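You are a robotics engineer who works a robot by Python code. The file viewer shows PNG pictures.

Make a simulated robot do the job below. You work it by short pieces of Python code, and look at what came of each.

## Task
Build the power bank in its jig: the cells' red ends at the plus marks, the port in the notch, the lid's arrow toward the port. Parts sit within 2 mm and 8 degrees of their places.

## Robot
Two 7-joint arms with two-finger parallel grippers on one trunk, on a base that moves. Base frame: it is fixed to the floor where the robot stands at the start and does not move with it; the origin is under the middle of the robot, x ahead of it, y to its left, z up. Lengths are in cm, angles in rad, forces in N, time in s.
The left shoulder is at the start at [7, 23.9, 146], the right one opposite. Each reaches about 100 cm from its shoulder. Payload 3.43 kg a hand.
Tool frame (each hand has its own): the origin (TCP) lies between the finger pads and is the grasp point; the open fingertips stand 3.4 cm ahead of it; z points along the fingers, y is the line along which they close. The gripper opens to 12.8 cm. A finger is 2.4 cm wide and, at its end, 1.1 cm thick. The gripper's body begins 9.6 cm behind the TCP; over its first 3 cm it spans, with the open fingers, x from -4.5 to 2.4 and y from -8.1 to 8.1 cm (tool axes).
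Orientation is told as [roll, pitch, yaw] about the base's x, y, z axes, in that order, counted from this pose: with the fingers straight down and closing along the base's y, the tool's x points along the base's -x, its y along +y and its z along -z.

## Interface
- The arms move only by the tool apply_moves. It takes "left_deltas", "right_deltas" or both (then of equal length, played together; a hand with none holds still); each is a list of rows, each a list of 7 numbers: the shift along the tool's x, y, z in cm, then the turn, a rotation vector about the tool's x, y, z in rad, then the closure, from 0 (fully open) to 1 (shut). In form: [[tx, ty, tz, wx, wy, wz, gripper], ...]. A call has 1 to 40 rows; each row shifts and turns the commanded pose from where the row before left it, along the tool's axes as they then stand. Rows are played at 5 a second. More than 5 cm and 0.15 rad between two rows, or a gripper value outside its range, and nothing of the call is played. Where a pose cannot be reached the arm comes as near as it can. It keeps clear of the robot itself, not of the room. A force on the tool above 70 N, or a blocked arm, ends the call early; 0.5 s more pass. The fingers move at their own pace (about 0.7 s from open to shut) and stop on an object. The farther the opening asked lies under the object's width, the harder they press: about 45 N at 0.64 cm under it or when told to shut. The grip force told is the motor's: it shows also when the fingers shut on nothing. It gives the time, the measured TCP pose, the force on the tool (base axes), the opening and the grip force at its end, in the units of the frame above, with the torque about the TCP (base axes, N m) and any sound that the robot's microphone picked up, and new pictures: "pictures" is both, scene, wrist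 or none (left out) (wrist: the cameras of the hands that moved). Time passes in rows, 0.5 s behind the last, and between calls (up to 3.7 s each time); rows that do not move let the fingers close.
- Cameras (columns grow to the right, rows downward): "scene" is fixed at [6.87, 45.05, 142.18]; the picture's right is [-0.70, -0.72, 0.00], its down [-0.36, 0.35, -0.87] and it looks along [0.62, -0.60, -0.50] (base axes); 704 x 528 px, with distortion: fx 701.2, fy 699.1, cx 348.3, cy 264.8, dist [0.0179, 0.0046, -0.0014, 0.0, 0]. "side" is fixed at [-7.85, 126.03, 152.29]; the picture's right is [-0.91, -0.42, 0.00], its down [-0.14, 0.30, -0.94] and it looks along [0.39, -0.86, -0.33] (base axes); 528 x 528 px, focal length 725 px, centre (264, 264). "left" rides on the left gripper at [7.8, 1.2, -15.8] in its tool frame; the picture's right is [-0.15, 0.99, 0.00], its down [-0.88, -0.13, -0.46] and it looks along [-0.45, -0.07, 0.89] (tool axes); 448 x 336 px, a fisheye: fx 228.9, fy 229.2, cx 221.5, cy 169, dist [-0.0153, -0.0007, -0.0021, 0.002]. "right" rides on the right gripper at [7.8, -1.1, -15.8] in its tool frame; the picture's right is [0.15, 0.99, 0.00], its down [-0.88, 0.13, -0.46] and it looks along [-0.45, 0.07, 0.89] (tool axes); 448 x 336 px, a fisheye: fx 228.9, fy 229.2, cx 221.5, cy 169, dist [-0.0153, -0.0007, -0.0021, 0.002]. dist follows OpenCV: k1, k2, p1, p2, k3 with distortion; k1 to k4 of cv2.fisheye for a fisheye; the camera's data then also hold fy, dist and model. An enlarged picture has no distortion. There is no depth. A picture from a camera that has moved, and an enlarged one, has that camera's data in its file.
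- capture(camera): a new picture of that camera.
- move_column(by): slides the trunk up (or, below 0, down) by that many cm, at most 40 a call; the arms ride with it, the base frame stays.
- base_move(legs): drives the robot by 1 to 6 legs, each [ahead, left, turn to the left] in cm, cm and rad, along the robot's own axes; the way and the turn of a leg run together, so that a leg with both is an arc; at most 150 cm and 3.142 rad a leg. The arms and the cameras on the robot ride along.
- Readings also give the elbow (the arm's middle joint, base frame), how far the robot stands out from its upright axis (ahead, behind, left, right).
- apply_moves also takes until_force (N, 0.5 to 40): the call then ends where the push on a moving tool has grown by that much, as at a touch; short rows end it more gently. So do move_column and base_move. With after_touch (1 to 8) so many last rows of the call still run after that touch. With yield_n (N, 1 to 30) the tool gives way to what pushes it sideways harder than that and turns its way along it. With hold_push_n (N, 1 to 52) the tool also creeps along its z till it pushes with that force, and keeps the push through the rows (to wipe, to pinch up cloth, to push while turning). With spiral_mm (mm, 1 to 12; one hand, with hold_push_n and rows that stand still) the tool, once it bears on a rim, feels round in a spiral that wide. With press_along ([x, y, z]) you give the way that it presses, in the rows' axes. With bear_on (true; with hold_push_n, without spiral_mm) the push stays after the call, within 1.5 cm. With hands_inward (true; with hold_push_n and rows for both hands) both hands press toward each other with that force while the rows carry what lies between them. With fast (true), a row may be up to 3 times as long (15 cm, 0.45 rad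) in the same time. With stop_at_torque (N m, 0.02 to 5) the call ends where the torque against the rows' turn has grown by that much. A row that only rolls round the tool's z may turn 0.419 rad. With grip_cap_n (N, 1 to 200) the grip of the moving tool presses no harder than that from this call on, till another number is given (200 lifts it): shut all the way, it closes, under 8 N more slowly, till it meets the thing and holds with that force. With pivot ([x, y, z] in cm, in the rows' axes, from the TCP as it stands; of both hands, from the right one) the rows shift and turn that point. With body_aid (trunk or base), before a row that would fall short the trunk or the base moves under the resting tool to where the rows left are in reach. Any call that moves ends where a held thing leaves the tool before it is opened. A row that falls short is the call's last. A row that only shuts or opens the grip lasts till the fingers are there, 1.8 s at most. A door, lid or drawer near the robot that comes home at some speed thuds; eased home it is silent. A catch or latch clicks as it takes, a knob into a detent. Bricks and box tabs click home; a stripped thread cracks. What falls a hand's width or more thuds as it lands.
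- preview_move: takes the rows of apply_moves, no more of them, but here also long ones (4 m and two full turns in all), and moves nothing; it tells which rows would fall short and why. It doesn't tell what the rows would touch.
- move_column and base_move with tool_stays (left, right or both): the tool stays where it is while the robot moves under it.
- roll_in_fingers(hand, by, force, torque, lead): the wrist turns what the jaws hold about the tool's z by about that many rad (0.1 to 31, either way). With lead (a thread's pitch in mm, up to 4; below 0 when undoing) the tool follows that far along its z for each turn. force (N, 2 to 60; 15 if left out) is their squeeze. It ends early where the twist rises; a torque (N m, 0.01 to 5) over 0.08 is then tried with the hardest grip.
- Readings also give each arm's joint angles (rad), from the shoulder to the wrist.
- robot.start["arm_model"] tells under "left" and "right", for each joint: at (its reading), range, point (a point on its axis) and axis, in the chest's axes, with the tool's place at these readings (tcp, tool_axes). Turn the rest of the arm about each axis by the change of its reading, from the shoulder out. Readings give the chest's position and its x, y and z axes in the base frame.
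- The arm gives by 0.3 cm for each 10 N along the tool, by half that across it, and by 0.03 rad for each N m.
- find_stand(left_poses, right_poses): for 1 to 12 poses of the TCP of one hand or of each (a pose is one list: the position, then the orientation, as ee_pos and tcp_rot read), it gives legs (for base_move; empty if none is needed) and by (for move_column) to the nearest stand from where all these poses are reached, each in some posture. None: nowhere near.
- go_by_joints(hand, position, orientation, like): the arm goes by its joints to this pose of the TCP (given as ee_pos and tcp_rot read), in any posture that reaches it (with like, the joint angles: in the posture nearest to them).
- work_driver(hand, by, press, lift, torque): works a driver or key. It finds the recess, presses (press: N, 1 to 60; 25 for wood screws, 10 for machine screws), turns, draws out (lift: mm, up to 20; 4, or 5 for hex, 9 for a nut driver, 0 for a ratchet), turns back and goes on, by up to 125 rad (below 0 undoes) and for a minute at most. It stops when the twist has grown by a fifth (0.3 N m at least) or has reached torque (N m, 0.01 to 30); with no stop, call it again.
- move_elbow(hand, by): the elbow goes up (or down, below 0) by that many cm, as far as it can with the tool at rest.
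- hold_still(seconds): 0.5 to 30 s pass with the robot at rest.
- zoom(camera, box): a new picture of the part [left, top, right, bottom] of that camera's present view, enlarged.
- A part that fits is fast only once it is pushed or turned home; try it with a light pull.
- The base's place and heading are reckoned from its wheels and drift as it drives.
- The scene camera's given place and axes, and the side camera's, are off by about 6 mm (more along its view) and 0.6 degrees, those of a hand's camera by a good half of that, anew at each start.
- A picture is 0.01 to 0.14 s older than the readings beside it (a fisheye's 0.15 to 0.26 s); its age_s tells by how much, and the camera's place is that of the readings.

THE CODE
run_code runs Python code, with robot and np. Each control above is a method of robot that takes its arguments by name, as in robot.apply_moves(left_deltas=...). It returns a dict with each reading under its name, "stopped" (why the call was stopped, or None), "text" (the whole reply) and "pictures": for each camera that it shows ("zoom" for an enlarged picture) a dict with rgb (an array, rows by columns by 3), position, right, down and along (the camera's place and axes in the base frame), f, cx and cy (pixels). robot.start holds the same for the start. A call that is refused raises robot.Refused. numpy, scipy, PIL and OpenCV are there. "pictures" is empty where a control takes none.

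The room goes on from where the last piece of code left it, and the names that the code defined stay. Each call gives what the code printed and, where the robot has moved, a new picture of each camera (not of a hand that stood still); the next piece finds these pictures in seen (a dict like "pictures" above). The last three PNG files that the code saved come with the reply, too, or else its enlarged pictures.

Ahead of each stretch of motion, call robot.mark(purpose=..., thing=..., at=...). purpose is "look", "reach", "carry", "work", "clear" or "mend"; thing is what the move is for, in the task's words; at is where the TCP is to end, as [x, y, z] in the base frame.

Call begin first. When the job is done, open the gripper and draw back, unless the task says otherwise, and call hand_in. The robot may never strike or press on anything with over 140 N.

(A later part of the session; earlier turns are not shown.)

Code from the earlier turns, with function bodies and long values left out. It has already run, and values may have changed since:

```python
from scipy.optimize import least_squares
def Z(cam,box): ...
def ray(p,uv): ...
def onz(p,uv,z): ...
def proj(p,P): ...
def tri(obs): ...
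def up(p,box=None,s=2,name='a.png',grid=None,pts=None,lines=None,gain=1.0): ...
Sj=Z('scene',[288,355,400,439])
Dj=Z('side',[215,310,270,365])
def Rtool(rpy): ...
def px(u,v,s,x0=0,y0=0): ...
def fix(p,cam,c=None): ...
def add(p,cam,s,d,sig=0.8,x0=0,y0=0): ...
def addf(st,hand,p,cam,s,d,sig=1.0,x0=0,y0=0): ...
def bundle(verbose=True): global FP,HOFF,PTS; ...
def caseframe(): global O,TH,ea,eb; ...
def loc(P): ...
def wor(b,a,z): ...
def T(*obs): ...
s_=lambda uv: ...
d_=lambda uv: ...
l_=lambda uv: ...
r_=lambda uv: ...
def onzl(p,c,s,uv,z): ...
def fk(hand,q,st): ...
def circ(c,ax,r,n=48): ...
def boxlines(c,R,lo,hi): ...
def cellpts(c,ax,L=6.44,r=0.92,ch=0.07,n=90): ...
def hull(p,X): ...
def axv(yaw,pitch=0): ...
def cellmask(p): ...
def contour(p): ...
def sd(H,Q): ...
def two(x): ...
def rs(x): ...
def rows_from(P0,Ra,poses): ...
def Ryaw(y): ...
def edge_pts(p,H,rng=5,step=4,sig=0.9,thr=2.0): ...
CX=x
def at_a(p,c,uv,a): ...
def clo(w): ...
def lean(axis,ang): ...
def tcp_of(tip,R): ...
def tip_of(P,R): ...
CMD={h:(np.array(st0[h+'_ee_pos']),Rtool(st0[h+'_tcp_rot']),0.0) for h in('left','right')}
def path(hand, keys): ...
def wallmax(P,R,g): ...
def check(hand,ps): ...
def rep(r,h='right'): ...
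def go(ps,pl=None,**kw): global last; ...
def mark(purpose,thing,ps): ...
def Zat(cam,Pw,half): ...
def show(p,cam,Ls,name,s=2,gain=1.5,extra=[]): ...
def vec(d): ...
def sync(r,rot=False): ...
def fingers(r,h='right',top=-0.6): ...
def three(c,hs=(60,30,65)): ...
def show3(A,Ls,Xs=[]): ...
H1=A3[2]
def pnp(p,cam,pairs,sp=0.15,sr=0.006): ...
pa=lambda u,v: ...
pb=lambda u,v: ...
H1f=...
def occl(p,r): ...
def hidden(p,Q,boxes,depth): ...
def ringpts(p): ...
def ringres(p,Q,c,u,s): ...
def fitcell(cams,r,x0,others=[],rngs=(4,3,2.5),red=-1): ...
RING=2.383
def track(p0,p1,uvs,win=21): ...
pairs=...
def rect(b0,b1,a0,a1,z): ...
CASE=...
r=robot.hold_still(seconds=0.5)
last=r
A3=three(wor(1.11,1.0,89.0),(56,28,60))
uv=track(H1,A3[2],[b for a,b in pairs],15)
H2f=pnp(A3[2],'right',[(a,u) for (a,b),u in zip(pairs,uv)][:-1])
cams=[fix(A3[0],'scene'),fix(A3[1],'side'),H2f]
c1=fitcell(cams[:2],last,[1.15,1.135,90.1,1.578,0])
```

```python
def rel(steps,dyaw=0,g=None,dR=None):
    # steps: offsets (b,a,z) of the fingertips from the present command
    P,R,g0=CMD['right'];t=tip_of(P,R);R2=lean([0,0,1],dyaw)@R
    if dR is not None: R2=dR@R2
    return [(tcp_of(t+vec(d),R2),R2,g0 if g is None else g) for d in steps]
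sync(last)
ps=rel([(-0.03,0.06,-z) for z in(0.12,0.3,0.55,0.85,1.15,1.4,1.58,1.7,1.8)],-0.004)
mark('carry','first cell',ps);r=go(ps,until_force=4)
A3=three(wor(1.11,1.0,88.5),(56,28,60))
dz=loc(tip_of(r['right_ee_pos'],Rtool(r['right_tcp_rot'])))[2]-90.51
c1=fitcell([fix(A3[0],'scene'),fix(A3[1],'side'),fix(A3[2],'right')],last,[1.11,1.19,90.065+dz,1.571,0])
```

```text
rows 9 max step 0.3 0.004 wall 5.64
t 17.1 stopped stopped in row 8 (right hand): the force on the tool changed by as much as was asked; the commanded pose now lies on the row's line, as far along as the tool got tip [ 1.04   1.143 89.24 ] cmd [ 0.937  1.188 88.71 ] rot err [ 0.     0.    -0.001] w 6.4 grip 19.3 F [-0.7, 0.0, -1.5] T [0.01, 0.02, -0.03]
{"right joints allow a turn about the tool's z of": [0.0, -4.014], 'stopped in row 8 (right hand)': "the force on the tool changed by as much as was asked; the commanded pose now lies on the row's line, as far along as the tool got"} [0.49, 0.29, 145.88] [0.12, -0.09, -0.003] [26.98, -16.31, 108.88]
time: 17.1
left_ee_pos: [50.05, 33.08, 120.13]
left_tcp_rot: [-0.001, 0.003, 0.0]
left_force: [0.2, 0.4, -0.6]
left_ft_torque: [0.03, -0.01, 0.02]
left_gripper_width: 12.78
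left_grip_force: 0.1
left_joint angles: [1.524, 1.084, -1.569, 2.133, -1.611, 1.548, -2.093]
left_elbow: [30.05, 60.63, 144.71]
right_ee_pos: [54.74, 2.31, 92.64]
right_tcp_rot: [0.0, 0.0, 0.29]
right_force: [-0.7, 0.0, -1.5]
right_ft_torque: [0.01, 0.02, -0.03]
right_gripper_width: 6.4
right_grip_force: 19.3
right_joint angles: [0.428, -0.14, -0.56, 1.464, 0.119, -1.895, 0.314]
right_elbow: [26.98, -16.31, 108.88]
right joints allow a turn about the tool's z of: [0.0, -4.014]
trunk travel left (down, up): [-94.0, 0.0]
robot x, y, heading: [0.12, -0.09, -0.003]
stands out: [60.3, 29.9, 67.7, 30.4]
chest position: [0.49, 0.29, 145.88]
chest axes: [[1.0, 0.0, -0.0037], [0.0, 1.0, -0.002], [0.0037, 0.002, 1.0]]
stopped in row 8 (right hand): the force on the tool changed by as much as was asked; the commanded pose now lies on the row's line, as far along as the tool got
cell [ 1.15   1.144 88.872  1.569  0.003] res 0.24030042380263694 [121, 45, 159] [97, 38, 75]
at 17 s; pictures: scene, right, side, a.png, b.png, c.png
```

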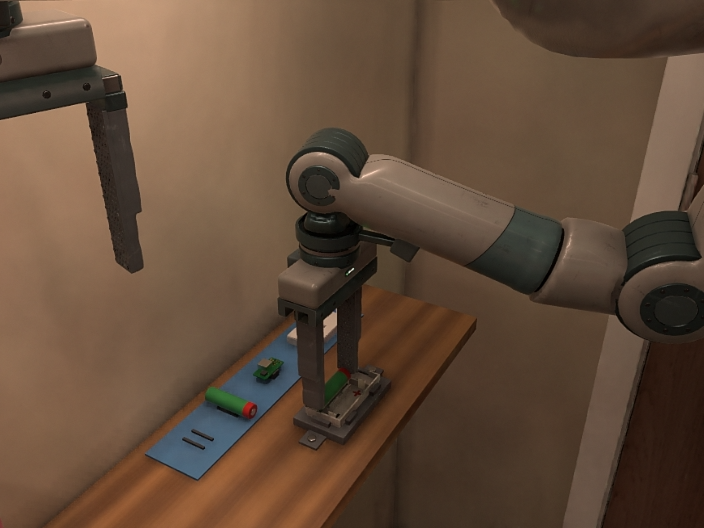

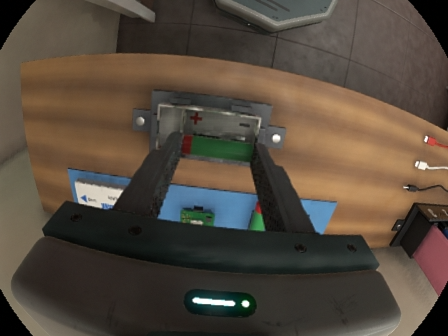

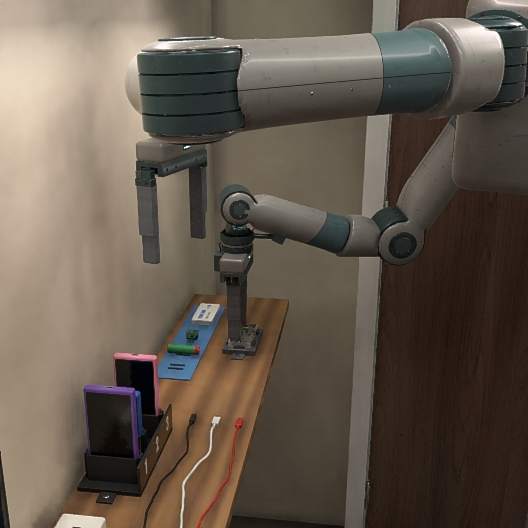

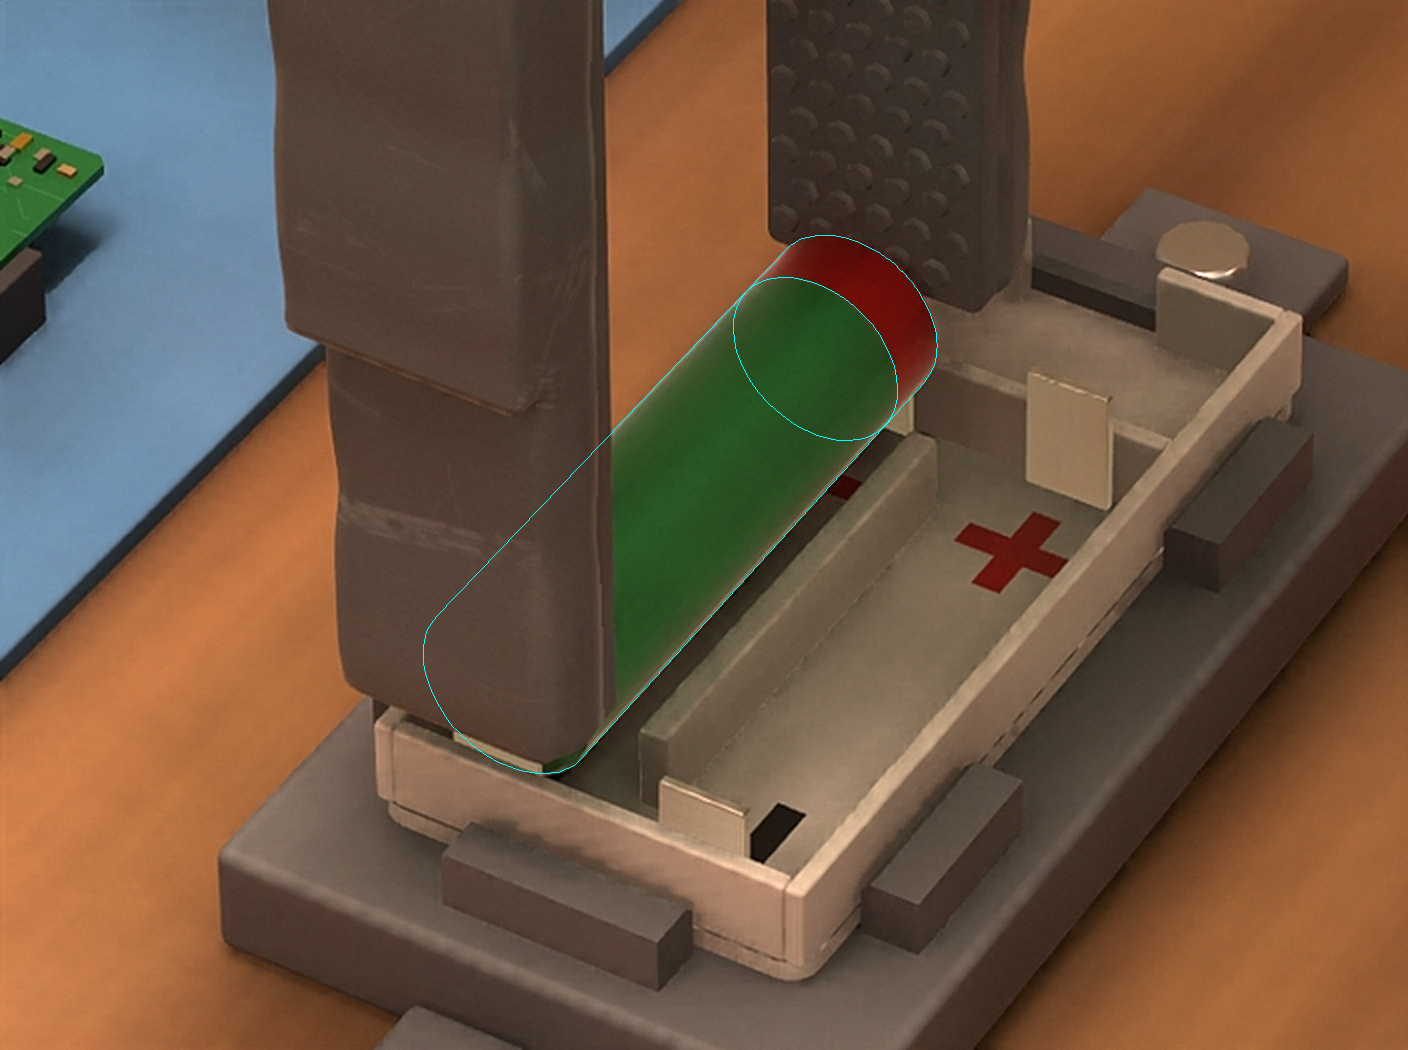

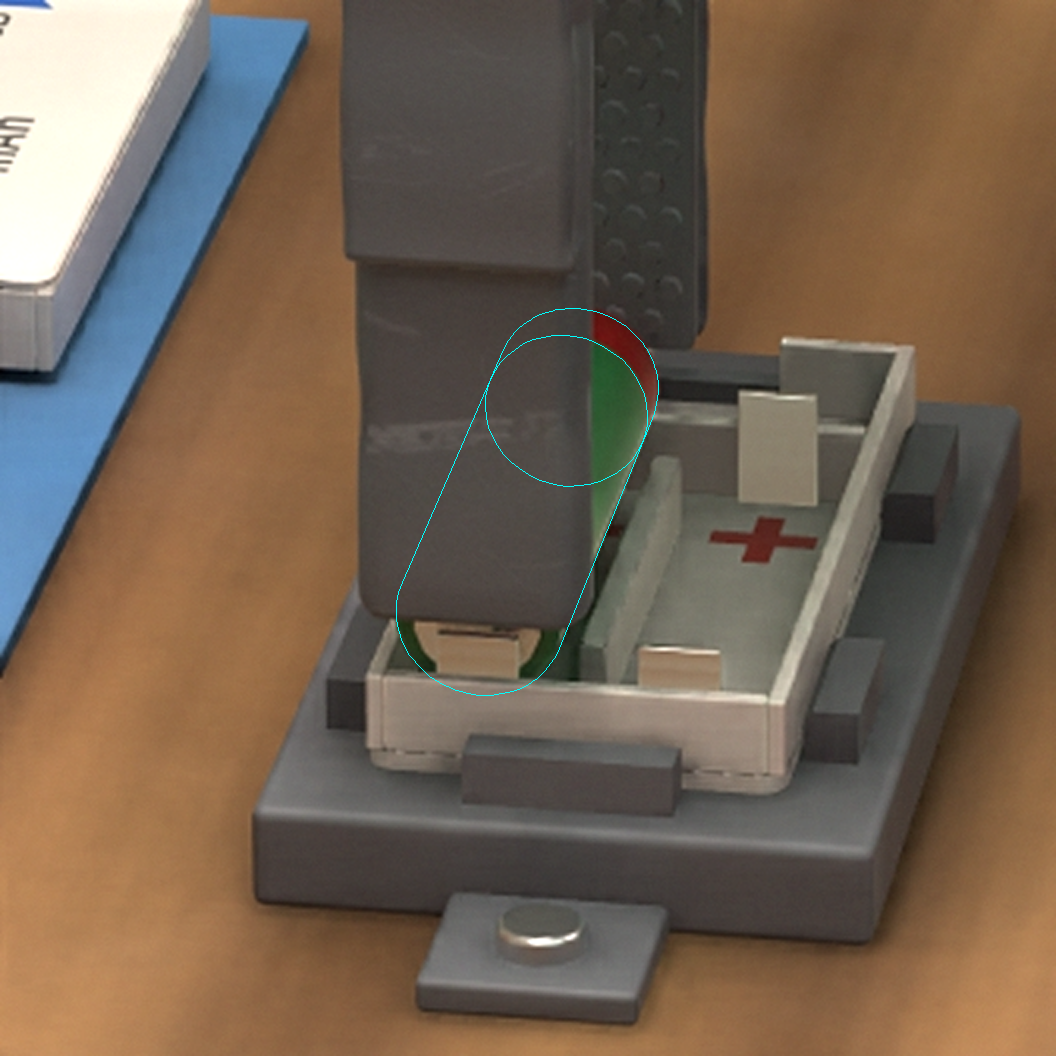

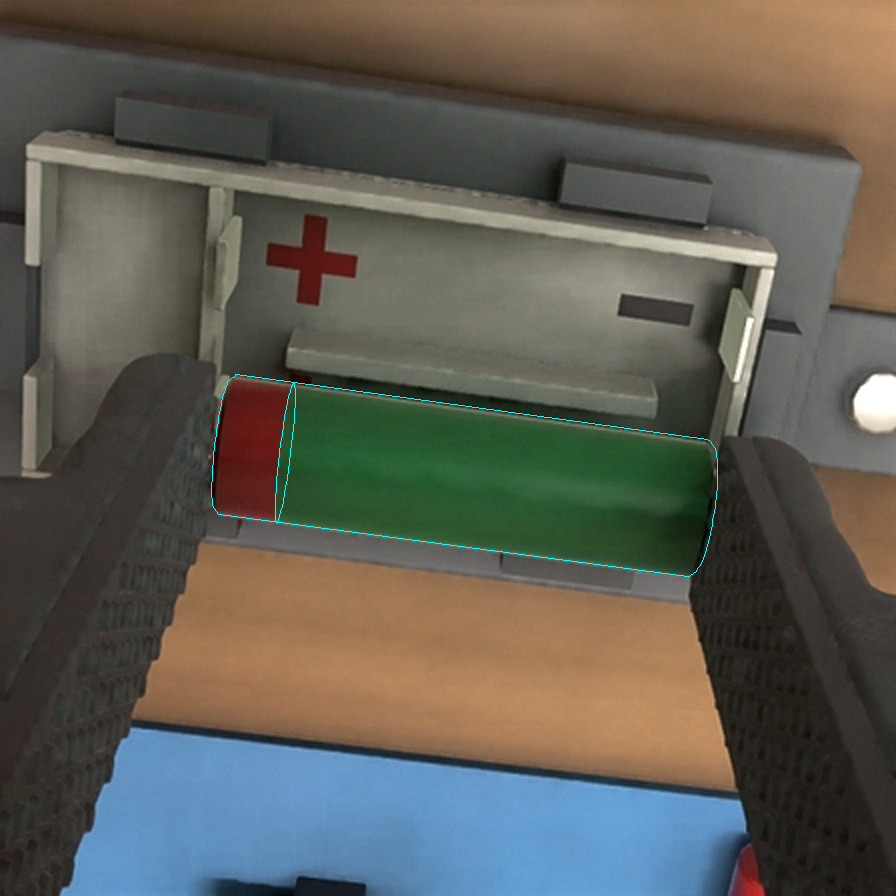

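```python
sync(last)
ps=rel([(-0.02,0.02,-z) for z in np.arange(0.15,1.25,0.15)])
mark('work','first cell',rel([(0,0,-0.55)]));r=go(ps,until_force=20,grip_cap_n=35)
A3=three(wor(1.11,1.0,88.5),(56,28,60))
dz=loc(tip_of(r['right_ee_pos'],Rtool(r['right_tcp_rot'])))[2]-89.24
cams=[fix(A3[0],'scene'),fix(A3[1],'side'),fix(A3[2],'right')]
c1=fitcell(cams[:2],last,[1.12,1.17,88.87+dz,1.571,0])
for p,n in zip(cams,'abc'): up(p,s=2,name=n+'.png',gain=1.6,lines=[proj(p,L) for L in CASE]+[hull(p,cellpts(wor(*c1[:3]),axv(c1[3],c1[4]),6.41))])
```

```text
rows 8 max step 0.15 0.0 wall 5.72
t 19.0 stopped None tip [ 1.034  1.222 88.72 ] cmd [ 1.02   1.103 88.04 ] rot err [-0.002 -0.001 -0.001] w 6.37 grip 34.5 F [-1.1, -4.9, 14.1] T [-0.04, 0.08, 0.02]
{"right joints allow a turn about the tool's z of": [0.0, -4.014], 'heard': 'snap'} [0.3, 0.19, 145.98] [0.12, -0.09, -0.003] [26.9, -16.08, 108.54]
cell [ 1.178  1.2   88.406  1.563  0.008] res 0.31581864658321557 [117, 41] [95, 39]
at 19 s; pictures: scene, right, side, a.png, b.png, c.png
```

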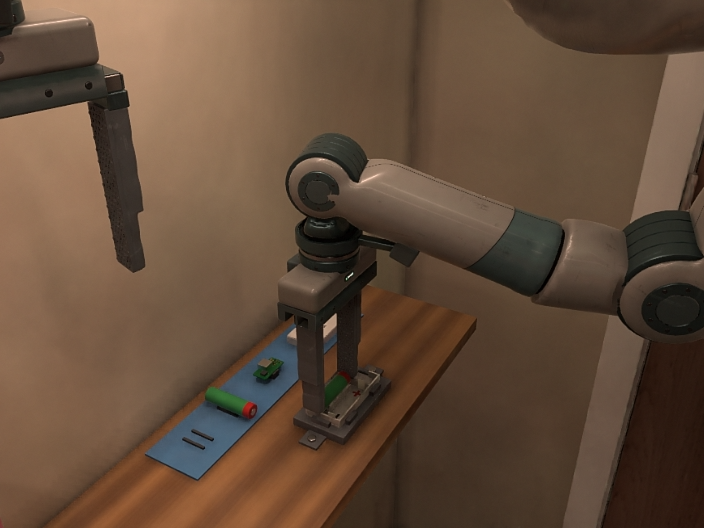

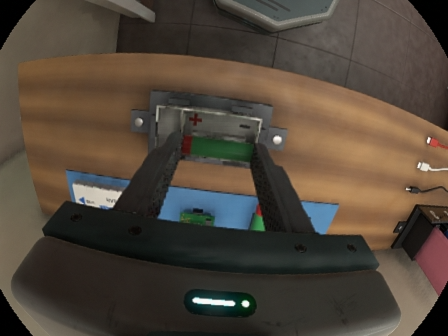

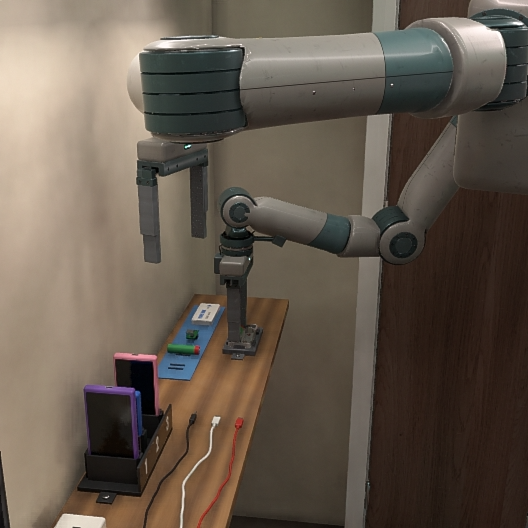

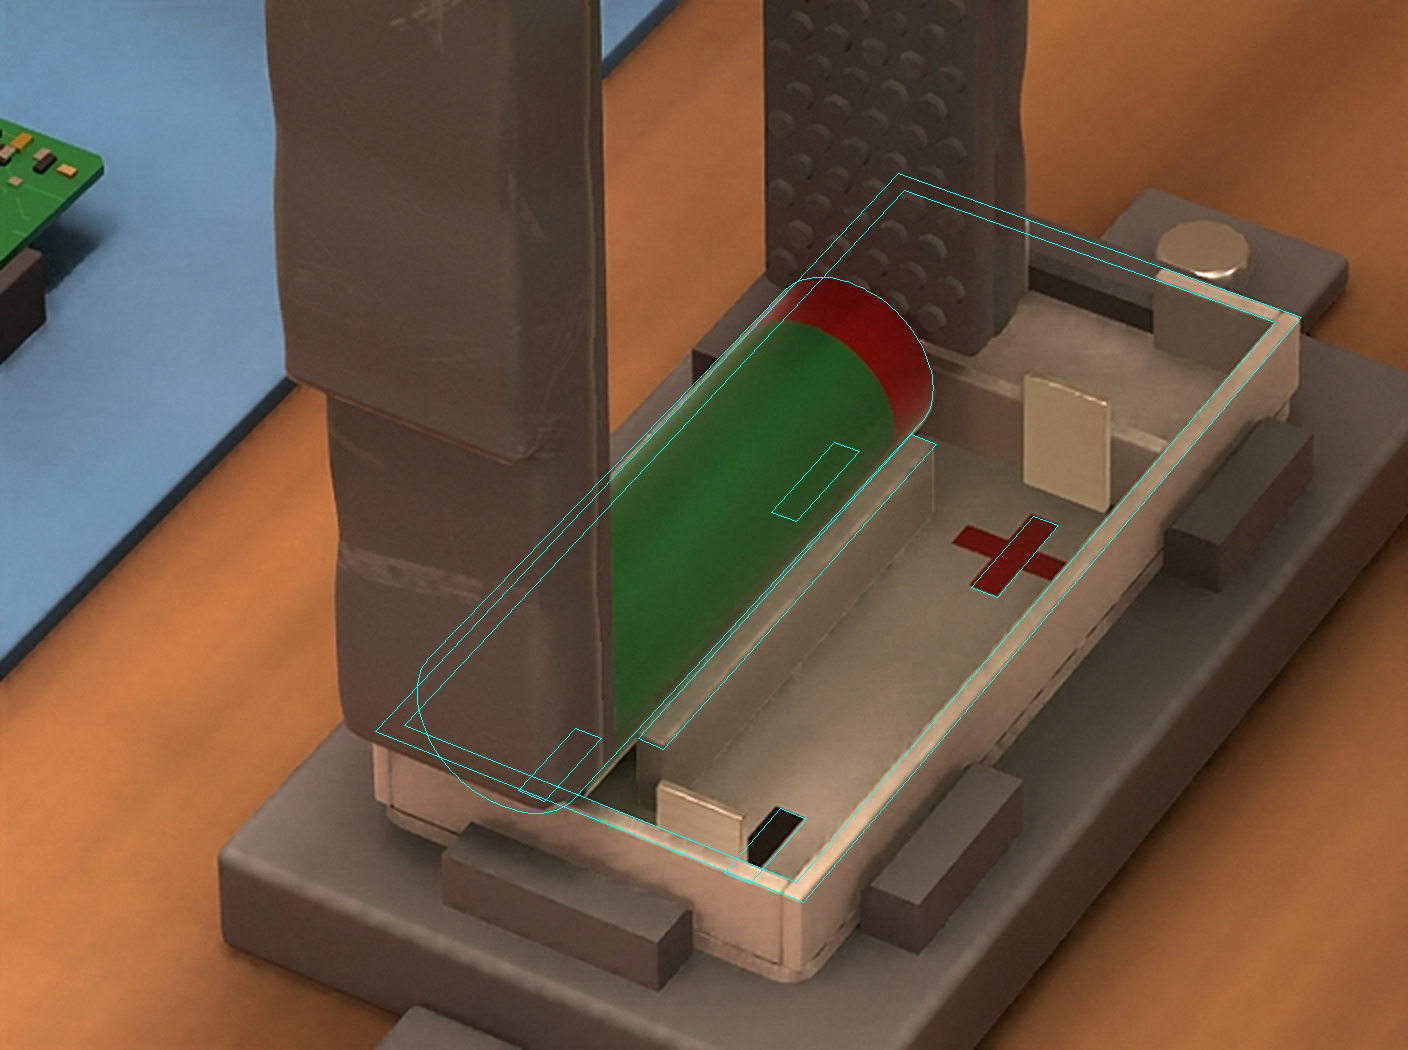

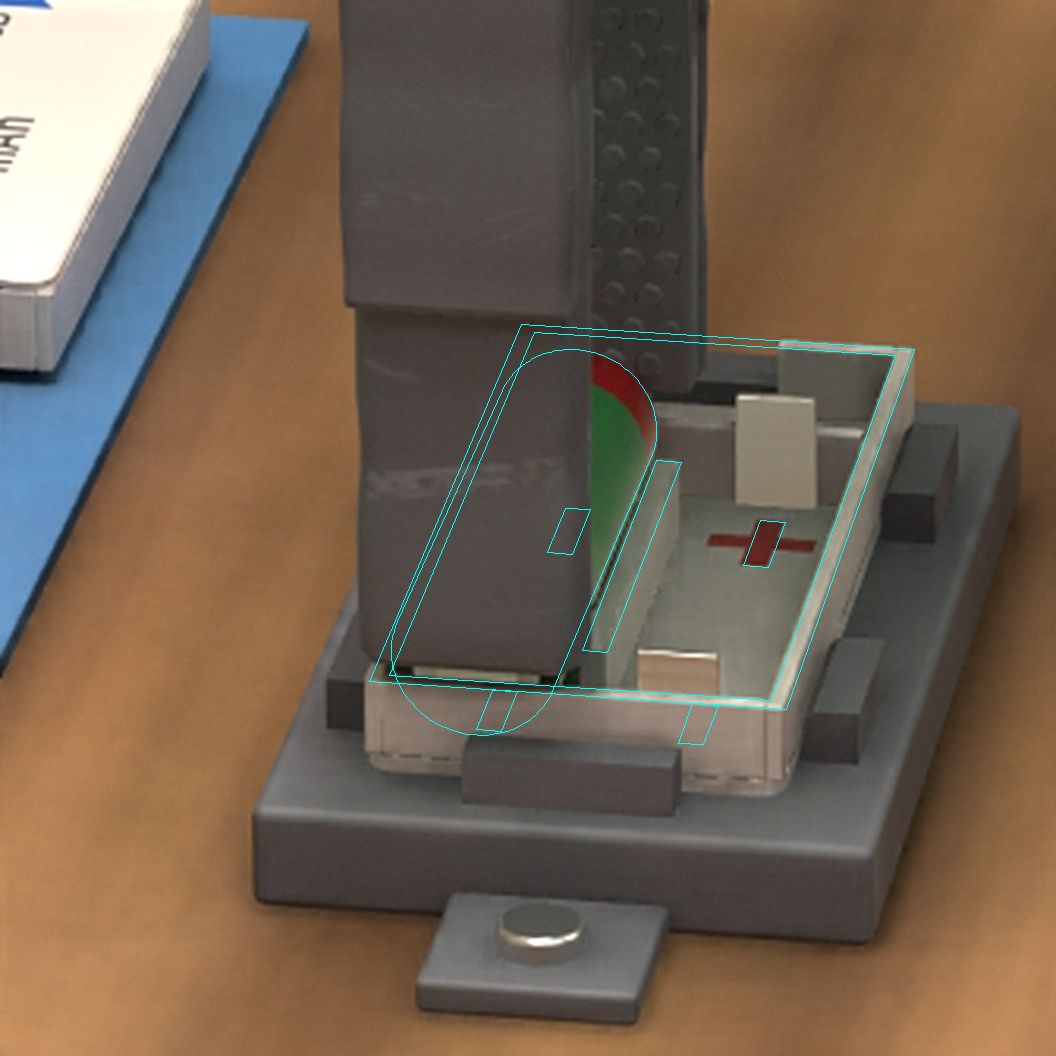

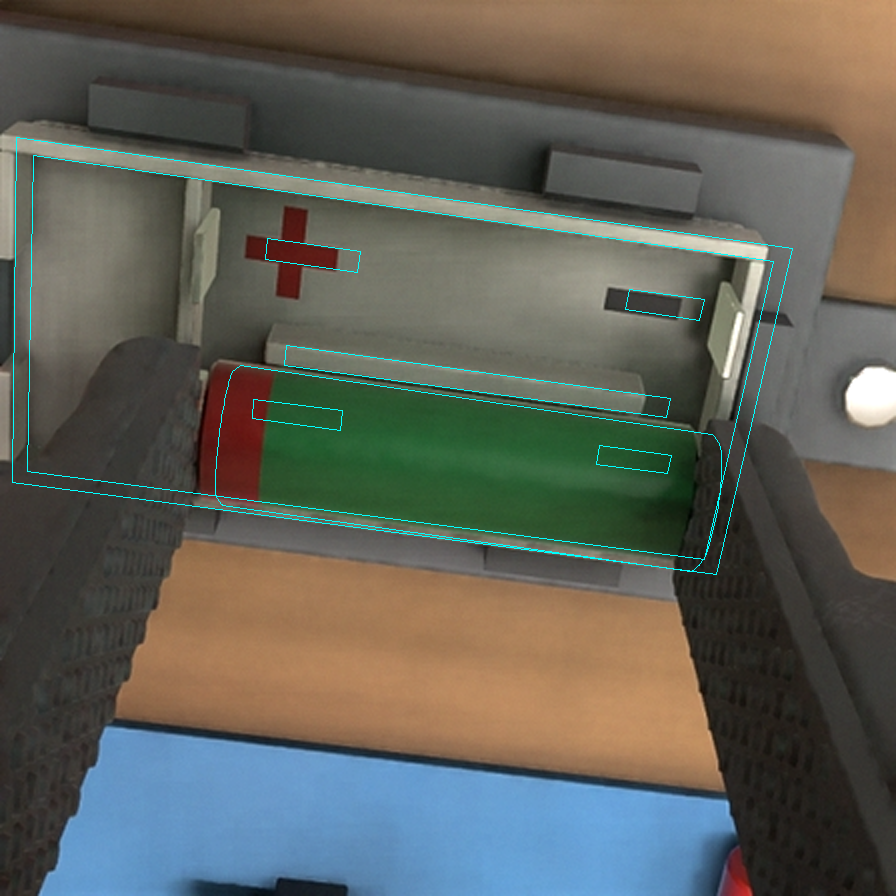

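```python
g=CMD['right'][2]
ps=rel([(0,0.03,0.35),(0,0.06,0.6)])+rel([(0,0.06,0.66),(0,0.06,0.72)],g=clo(7.4))+rel([(0,0.06,1.2),(0.05,0.1,2.2)],g=clo(7.4))
mark('clear','first cell',ps);r=go(ps,grip_cap_n=22)
cR=wor(*CX[:3]);RR=Ryaw(-np.pi/2);RRt=lean(ea,-0.13)@RR;wR=8.2
padR=cR+eb*(3.215+0.25);padR[2]=87.76
tipR=padR-RRt[:,1]*wR/2
print(loc(padR),loc(tipR),wallmax(tcp_of(tipR,RRt),RRt,clo(wR)))
ps=path('right',[(8,wor(5.0,4.0,92.6),lean(ea,-0.06)@Ryaw(-0.8),clo(wR)),(14,wor(9.2,7.0,91.3),lean(ea,-0.125)@Ryaw(-1.45),clo(wR)),(18,tipR-2.0*RRt[:,2],RRt,clo(wR))]);ps.append(ps[-1])
mark('reach','second cell',ps);r=go(ps)
A3=three(wor(10.5,7.5,88.5),(66,33,70))
show3(A3,fingers(r),[two(CX)[0]])
Sj2=Z('scene',[288,355,400,439]);Dj2=Z('side',[215,310,270,365])
c1=fitcell([fix(Sj2,'scene'),fix(Dj2,'side')],last,[1.14,1.19,88.35,1.571,0])
show3(A3,fingers(r),[two(CX)[0]])
show(Sj2,'scene',CASE,'c.png',extra=[hull(fix(Sj2,'scene'),cellpts(wor(*c1[:3]),axv(c1[3],c1[4]),6.41))])
```

```text
rows 6 max step 1.0 0.0 wall 5.77
t 20.6 stopped None tip [ 1.117  1.284 90.18 ] cmd [ 1.07   1.203 90.24 ] rot err [-0.004  0.002  0.001] w 7.4 grip 0.0 F [-0.2, 0.3, 0.7] T [-0.01, 0.01, 0.01]
{"right joints allow a turn about the tool's z of": [0.0, -4.014]} [0.52, 0.31, 145.9] [0.12, -0.09, -0.003] [27.49, -16.01, 109.1]
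[14.475  7.53  87.76 ] [10.409  7.53  87.229] 15.691578317930787
rows 19 max step 1.01 0.129 wall 15.43
t 24.8 stopped None tip [10.207  7.594 89.31 ] cmd [10.15   7.53  89.212] rot err [ 0.002 -0.001  0.002] w 8.3 grip 0.0 F [-0.1, 0.4, 0.0] T [0.02, 0.0, -0.01]
{"right joints allow a turn about the tool's z of": [0.0, -5.585]} [0.57, 0.33, 145.88] [0.12, -0.09, -0.003] [32.2, -12.12, 113.43]
cell [ 1.154  1.212 88.417  1.574  0.011] res 0.37665474403402754 [224, 111] [104, 76]
at 25 s; pictures: scene, right, side, a.png, b.png, c.png
```

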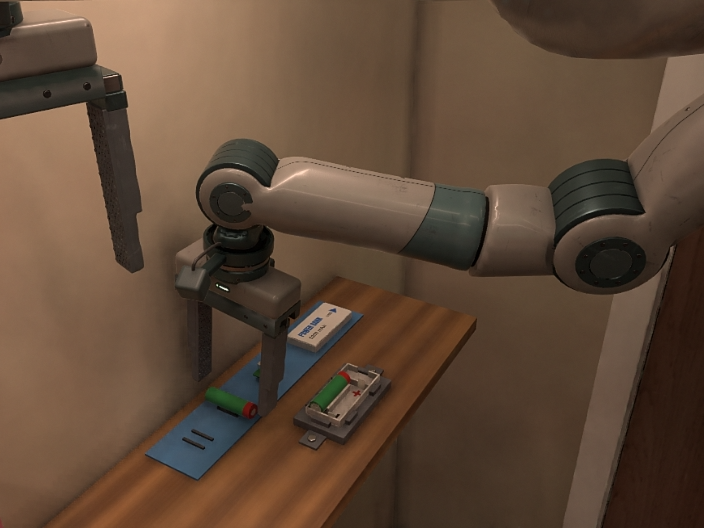

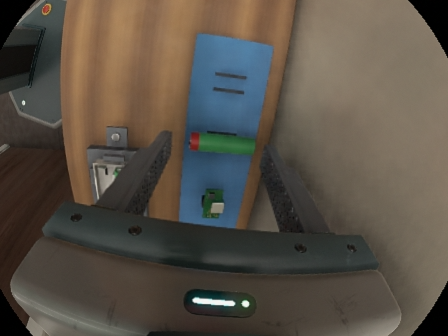

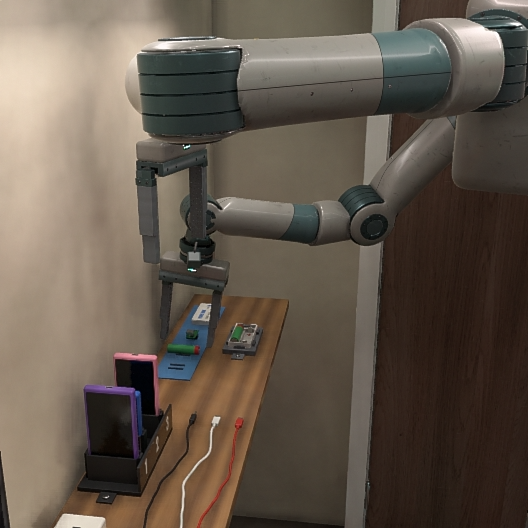

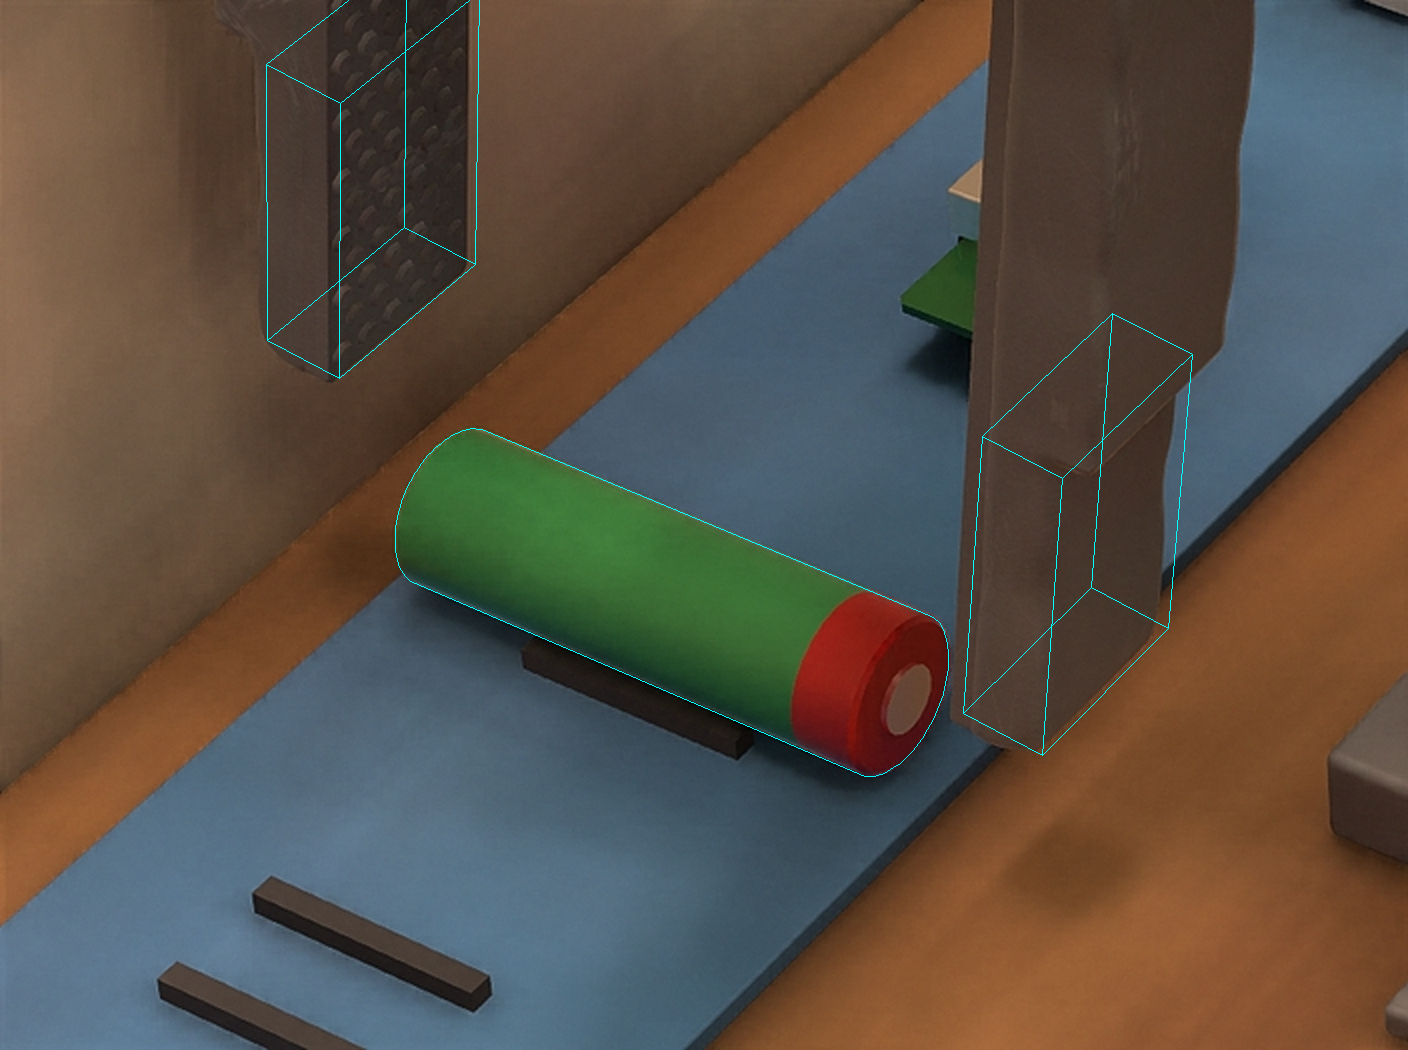

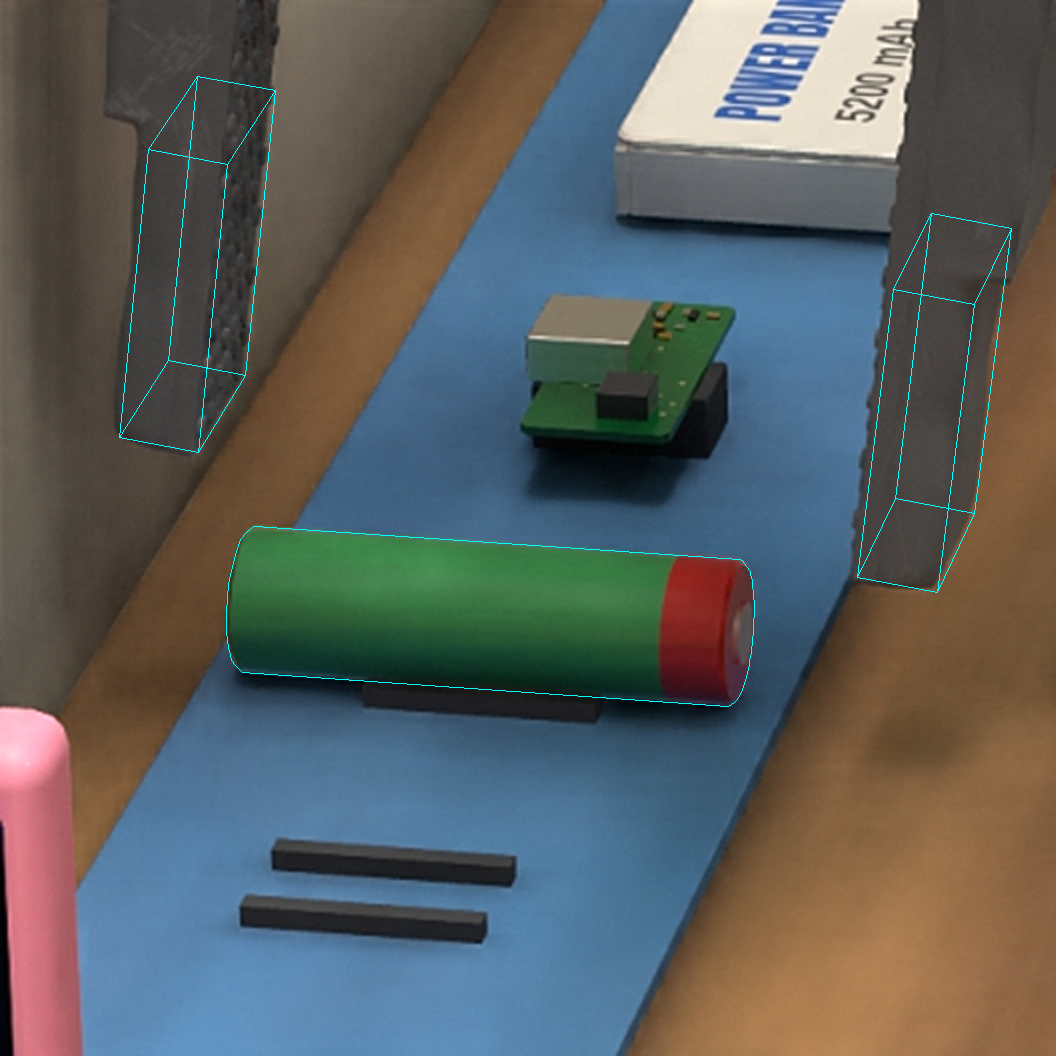

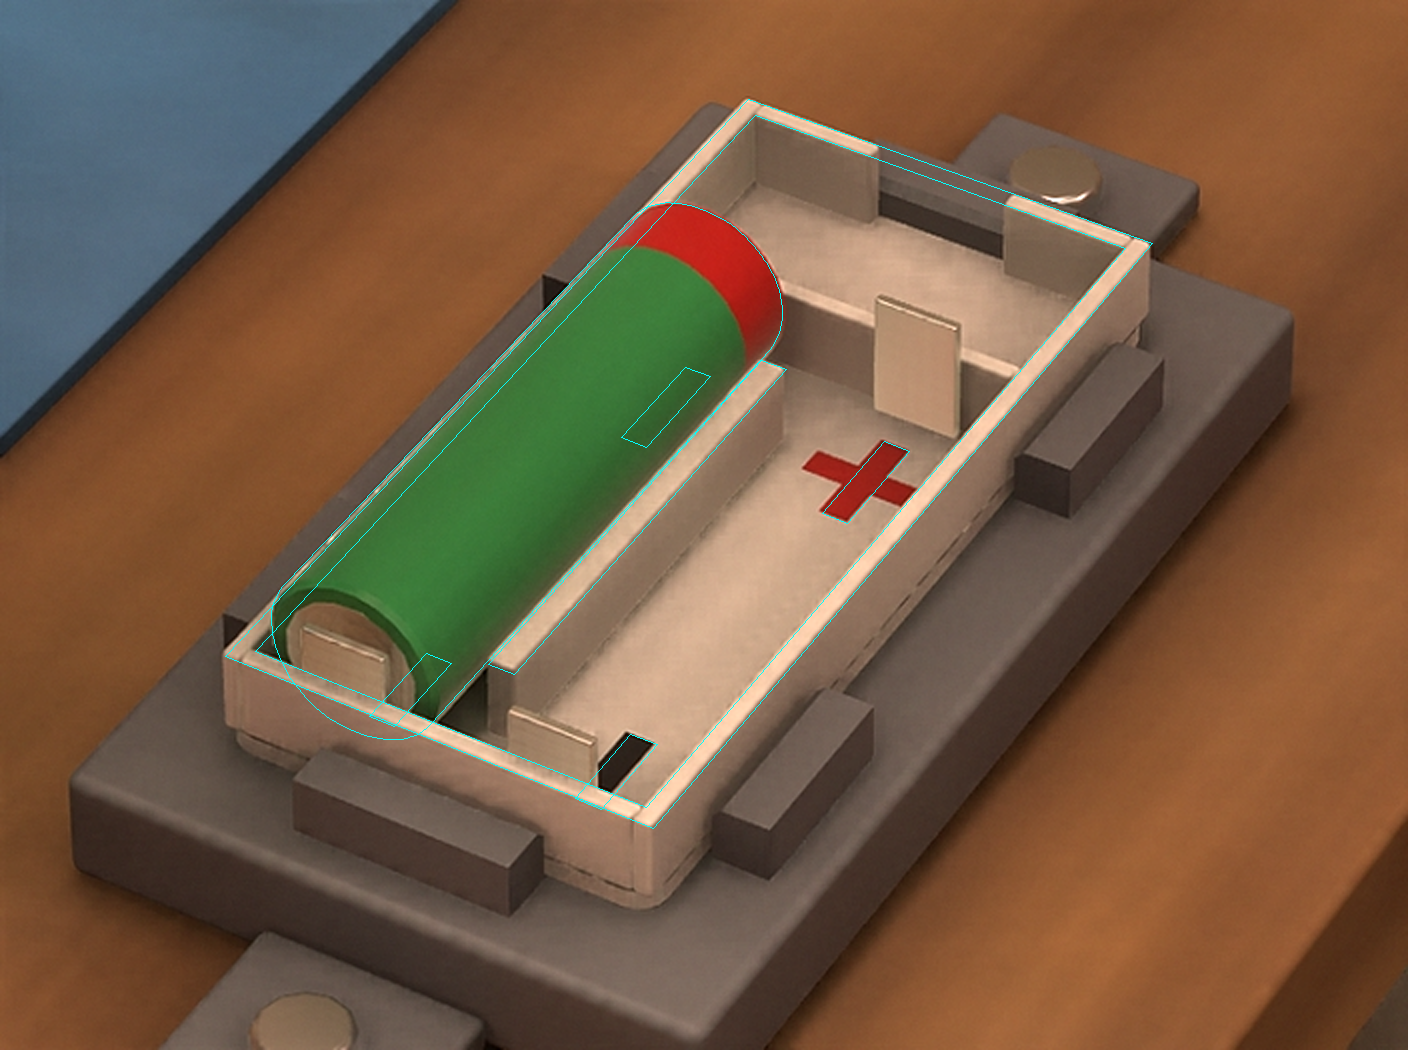

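```python
def fitseated(cams,x0,others=[],zmin=88.62,rngs=(3,2.5,2)):
    x=np.array(x0,float);M=lambda x:cellpts(wor(*x[:3]),axv(x[3],x[4]),6.41);RP=[]
    for p in cams:
        Q=ringpts(p);RP.append(Q[abs(ringres(p,Q,wor(*x[:3]),-axv(x[3],x[4]),RING))<5])
    for rng in rngs:
        V=[];D=[]
        for p in cams:
            c=wor(*x[:3]);u=axv(x[3],x[4]);Q=edge_pts(p,hull(p,M(x)),rng,3);k=[]
            S=np.vstack([circ(c+u*t,u,0.92,90) for t in np.linspace(-3.15,3.15,80)]);U=proj(p,S)
            k=np.array([S[np.linalg.norm(U-q,axis=1).argmin(),2]>zmin for q in Q])
            for X in others: k&=sd(hull(p,X),Q)>3
            V.append((p,Q[k]))
            S=circ(c+u*3.21,u,0.70,90);U=proj(p,S);Q=edge_pts(p,hull(p,S),rng,2);k=np.array([S[np.linalg.norm(U-q,axis=1).argmin(),2]>88.45 for q in Q]);D.append((p,Q[k]))
        f=lambda x:np.concatenate([sd(hull(p,M(x)),Q) for p,Q in V]+[ringres(p,Q,wor(*x[:3]),-axv(x[3],x[4]),RING) for p,Q in zip(cams,RP)]+[sd(hull(p,circ(wor(*x[:3])+3.21*axv(x[3],x[4]),axv(x[3],x[4]),x[5],90)),Q) for p,Q in D])
        s=least_squares(f,np.r_[x[:5],0.7],loss='soft_l1',f_scale=0.4);x=s.x
    print('seated',x,np.median(abs(s.fun)));return x[:5]
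c1=fitseated([fix(Sj2,'scene'),fix(Dj2,'side')],c1)
for n,us,ud in(('A',(750,99),(415,253)),('B',(1152,244),(817,280)),('C',(654,829),(686,647)),('D',(226,656),(260,617)),('p2',(865,482),(662,476)),('bn',(303,1025),(437,862))):
    a=track(Sj,Sj2,[px(*us,2)],13 if n not in('p2','bn') else 41)[0];b=track(Dj,Dj2,[px(*ud,2)],13 if n not in('p2','bn') else 41)[0]
    print(n,a-px(*us,2),b-px(*ud,2),loc(tri([(fix(Sj2,'scene'),a),(fix(Dj2,'side'),b)])[0])-T(s_(us),d_(ud))[0])
show(Dj2,'side',CASE,'a.png',extra=[hull(fix(Dj2,'side'),cellpts(wor(*c1[:3]),axv(c1[3],c1[4]),6.41))])
```

```text
seated [ 1.168  1.201 88.389  1.567  0.002  0.681] 0.23114622737836044
A [-0.153  0.086] [-0.816  0.28 ] [ 0.02  -0.025 -0.022]
B [-1.085 -0.414] [-1.464  0.419] [ 0.038 -0.028 -0.025]
C [-1.487 -1.984] [-2.445 -1.202] [ 0.053 -0.03   0.006]
D [  8.566 -11.038] [ 27.939 -68.466] [-1.083  1.54   2.177]
p2 [-0.871 -0.734] [-1.179 -0.103] [ 0.029 -0.018 -0.008]
bn [ 9.405 33.954] [0.041 0.026] [-0.301  0.474  0.042]
at 25 s; pictures: a.png
```

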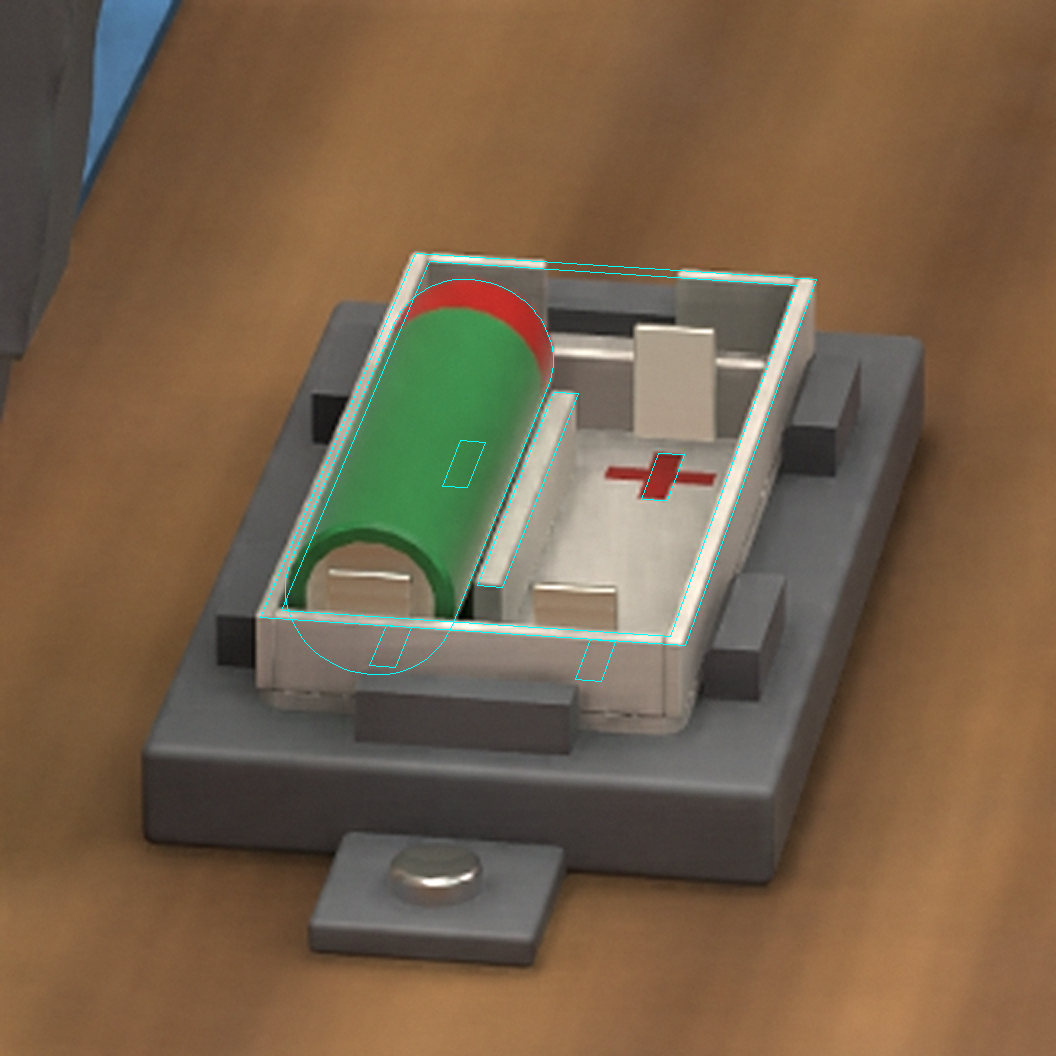

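```python
VOFF=np.array([0.03,0.03,0.0]);sync(last)
ps=path('right',[(4,tipR,RRt,clo(wR))])
wE=6.92;padE=wor(9.3+wE/2,7.53,87.76)
N=7
for i in range(1,N+1):
    s=i/N;s=0.5*s+0.5*(3*s*s-2*s**3)
    R=lean(ea,-0.13*(1-s))@RR;w=wR+(wE-wR)*np.clip((i-2)/4,0,1)
    pad=padR+(padE-padR)*s
    ps.append((tcp_of(pad-R[:,1]*w/2,R),R,clo(w)))
mark('reach','second cell',ps);r=go(ps,grip_cap_n=22)
sync(r);t=loc(tip_of(*CMD['right'][:2]))
B2=[Zat('scene',wor(9.3,7.5,88),60),Zat('side',wor(9.3,7.5,88),30)]
c2=fitcell([fix(B2[0],'scene'),fix(B2[1],'side')],r,[t[0]+r['right_gripper_width']/2-3.215,7.53,87.30,0,0])
dz=c2[2]+0.92-0.44-t[2];print('dz',dz)
if abs(dz)<0.15 and abs(c2[1]-t[1])<0.25 and abs(c2[4])<0.04:
    r=go(rel([(0,0,dz)])*(abs(dz)>0.04).item()+rel([(0,0,dz if abs(dz)>0.04 else 0)],g=clo(5.5)),grip_cap_n=22)
    if 6.0<r['right_gripper_width']<6.6 and r['right_grip_force']>10:
        g=CMD['right'][2]
        ps=path('right',[(4,wor(t[0]-0.4,t[1],90.4),Ryaw(-np.pi/2+0.03),g),(13,wor(2.0,3.0,92.8),Ryaw(-0.55),g),(20,wor(-1.07,1.12,90.9),Ryaw(0),g)]);ps+=[ps[-1]]
        mark('carry','second cell',ps);r=go(ps)
        A3=three(wor(-0.5,1.0,89.0),(56,28,60))
        cc=loc(tip_of(r['right_ee_pos'],Rtool(r['right_tcp_rot']))+vec(VOFF)+vec([0,0.045,-0.48]));print(cc)
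        cams=[fix(A3[0],'scene'),fix(A3[1],'side'),fix(A3[2],'right')]
        X1=cellpts(wor(*c1[:3]),axv(c1[3],c1[4]),6.41)
        c2=fitcell(cams[:2],r,[*cc,np.pi/2,0],others=[X1],rngs=(6,4,3,2.5));c2b=fitcell(cams,r,c2,others=[X1])
```

```text
rows 11 max step 0.52 0.023 wall 15.9
t 27.3 stopped None tip [ 9.333  7.468 87.61 ] cmd [ 9.3   7.53 87.76] rot err [ 0.001 -0.002  0.001] w 6.95 grip 0.5 F [0.2, 0.3, -0.1] T [0.04, -0.02, -0.01]
{"right joints allow a turn about the tool's z of": [0.0, -5.411]} [0.63, 0.39, 145.94] [0.12, -0.09, -0.003] [34.34, -11.13, 115.49]
cell [ 9.668  7.52  87.29  -0.001  0.011] res 0.14655480595462222 [177, 175] [111, 75]
dz 0.1599376487538251
at 27 s; pictures: scene, right, side, a.png, b.png
```

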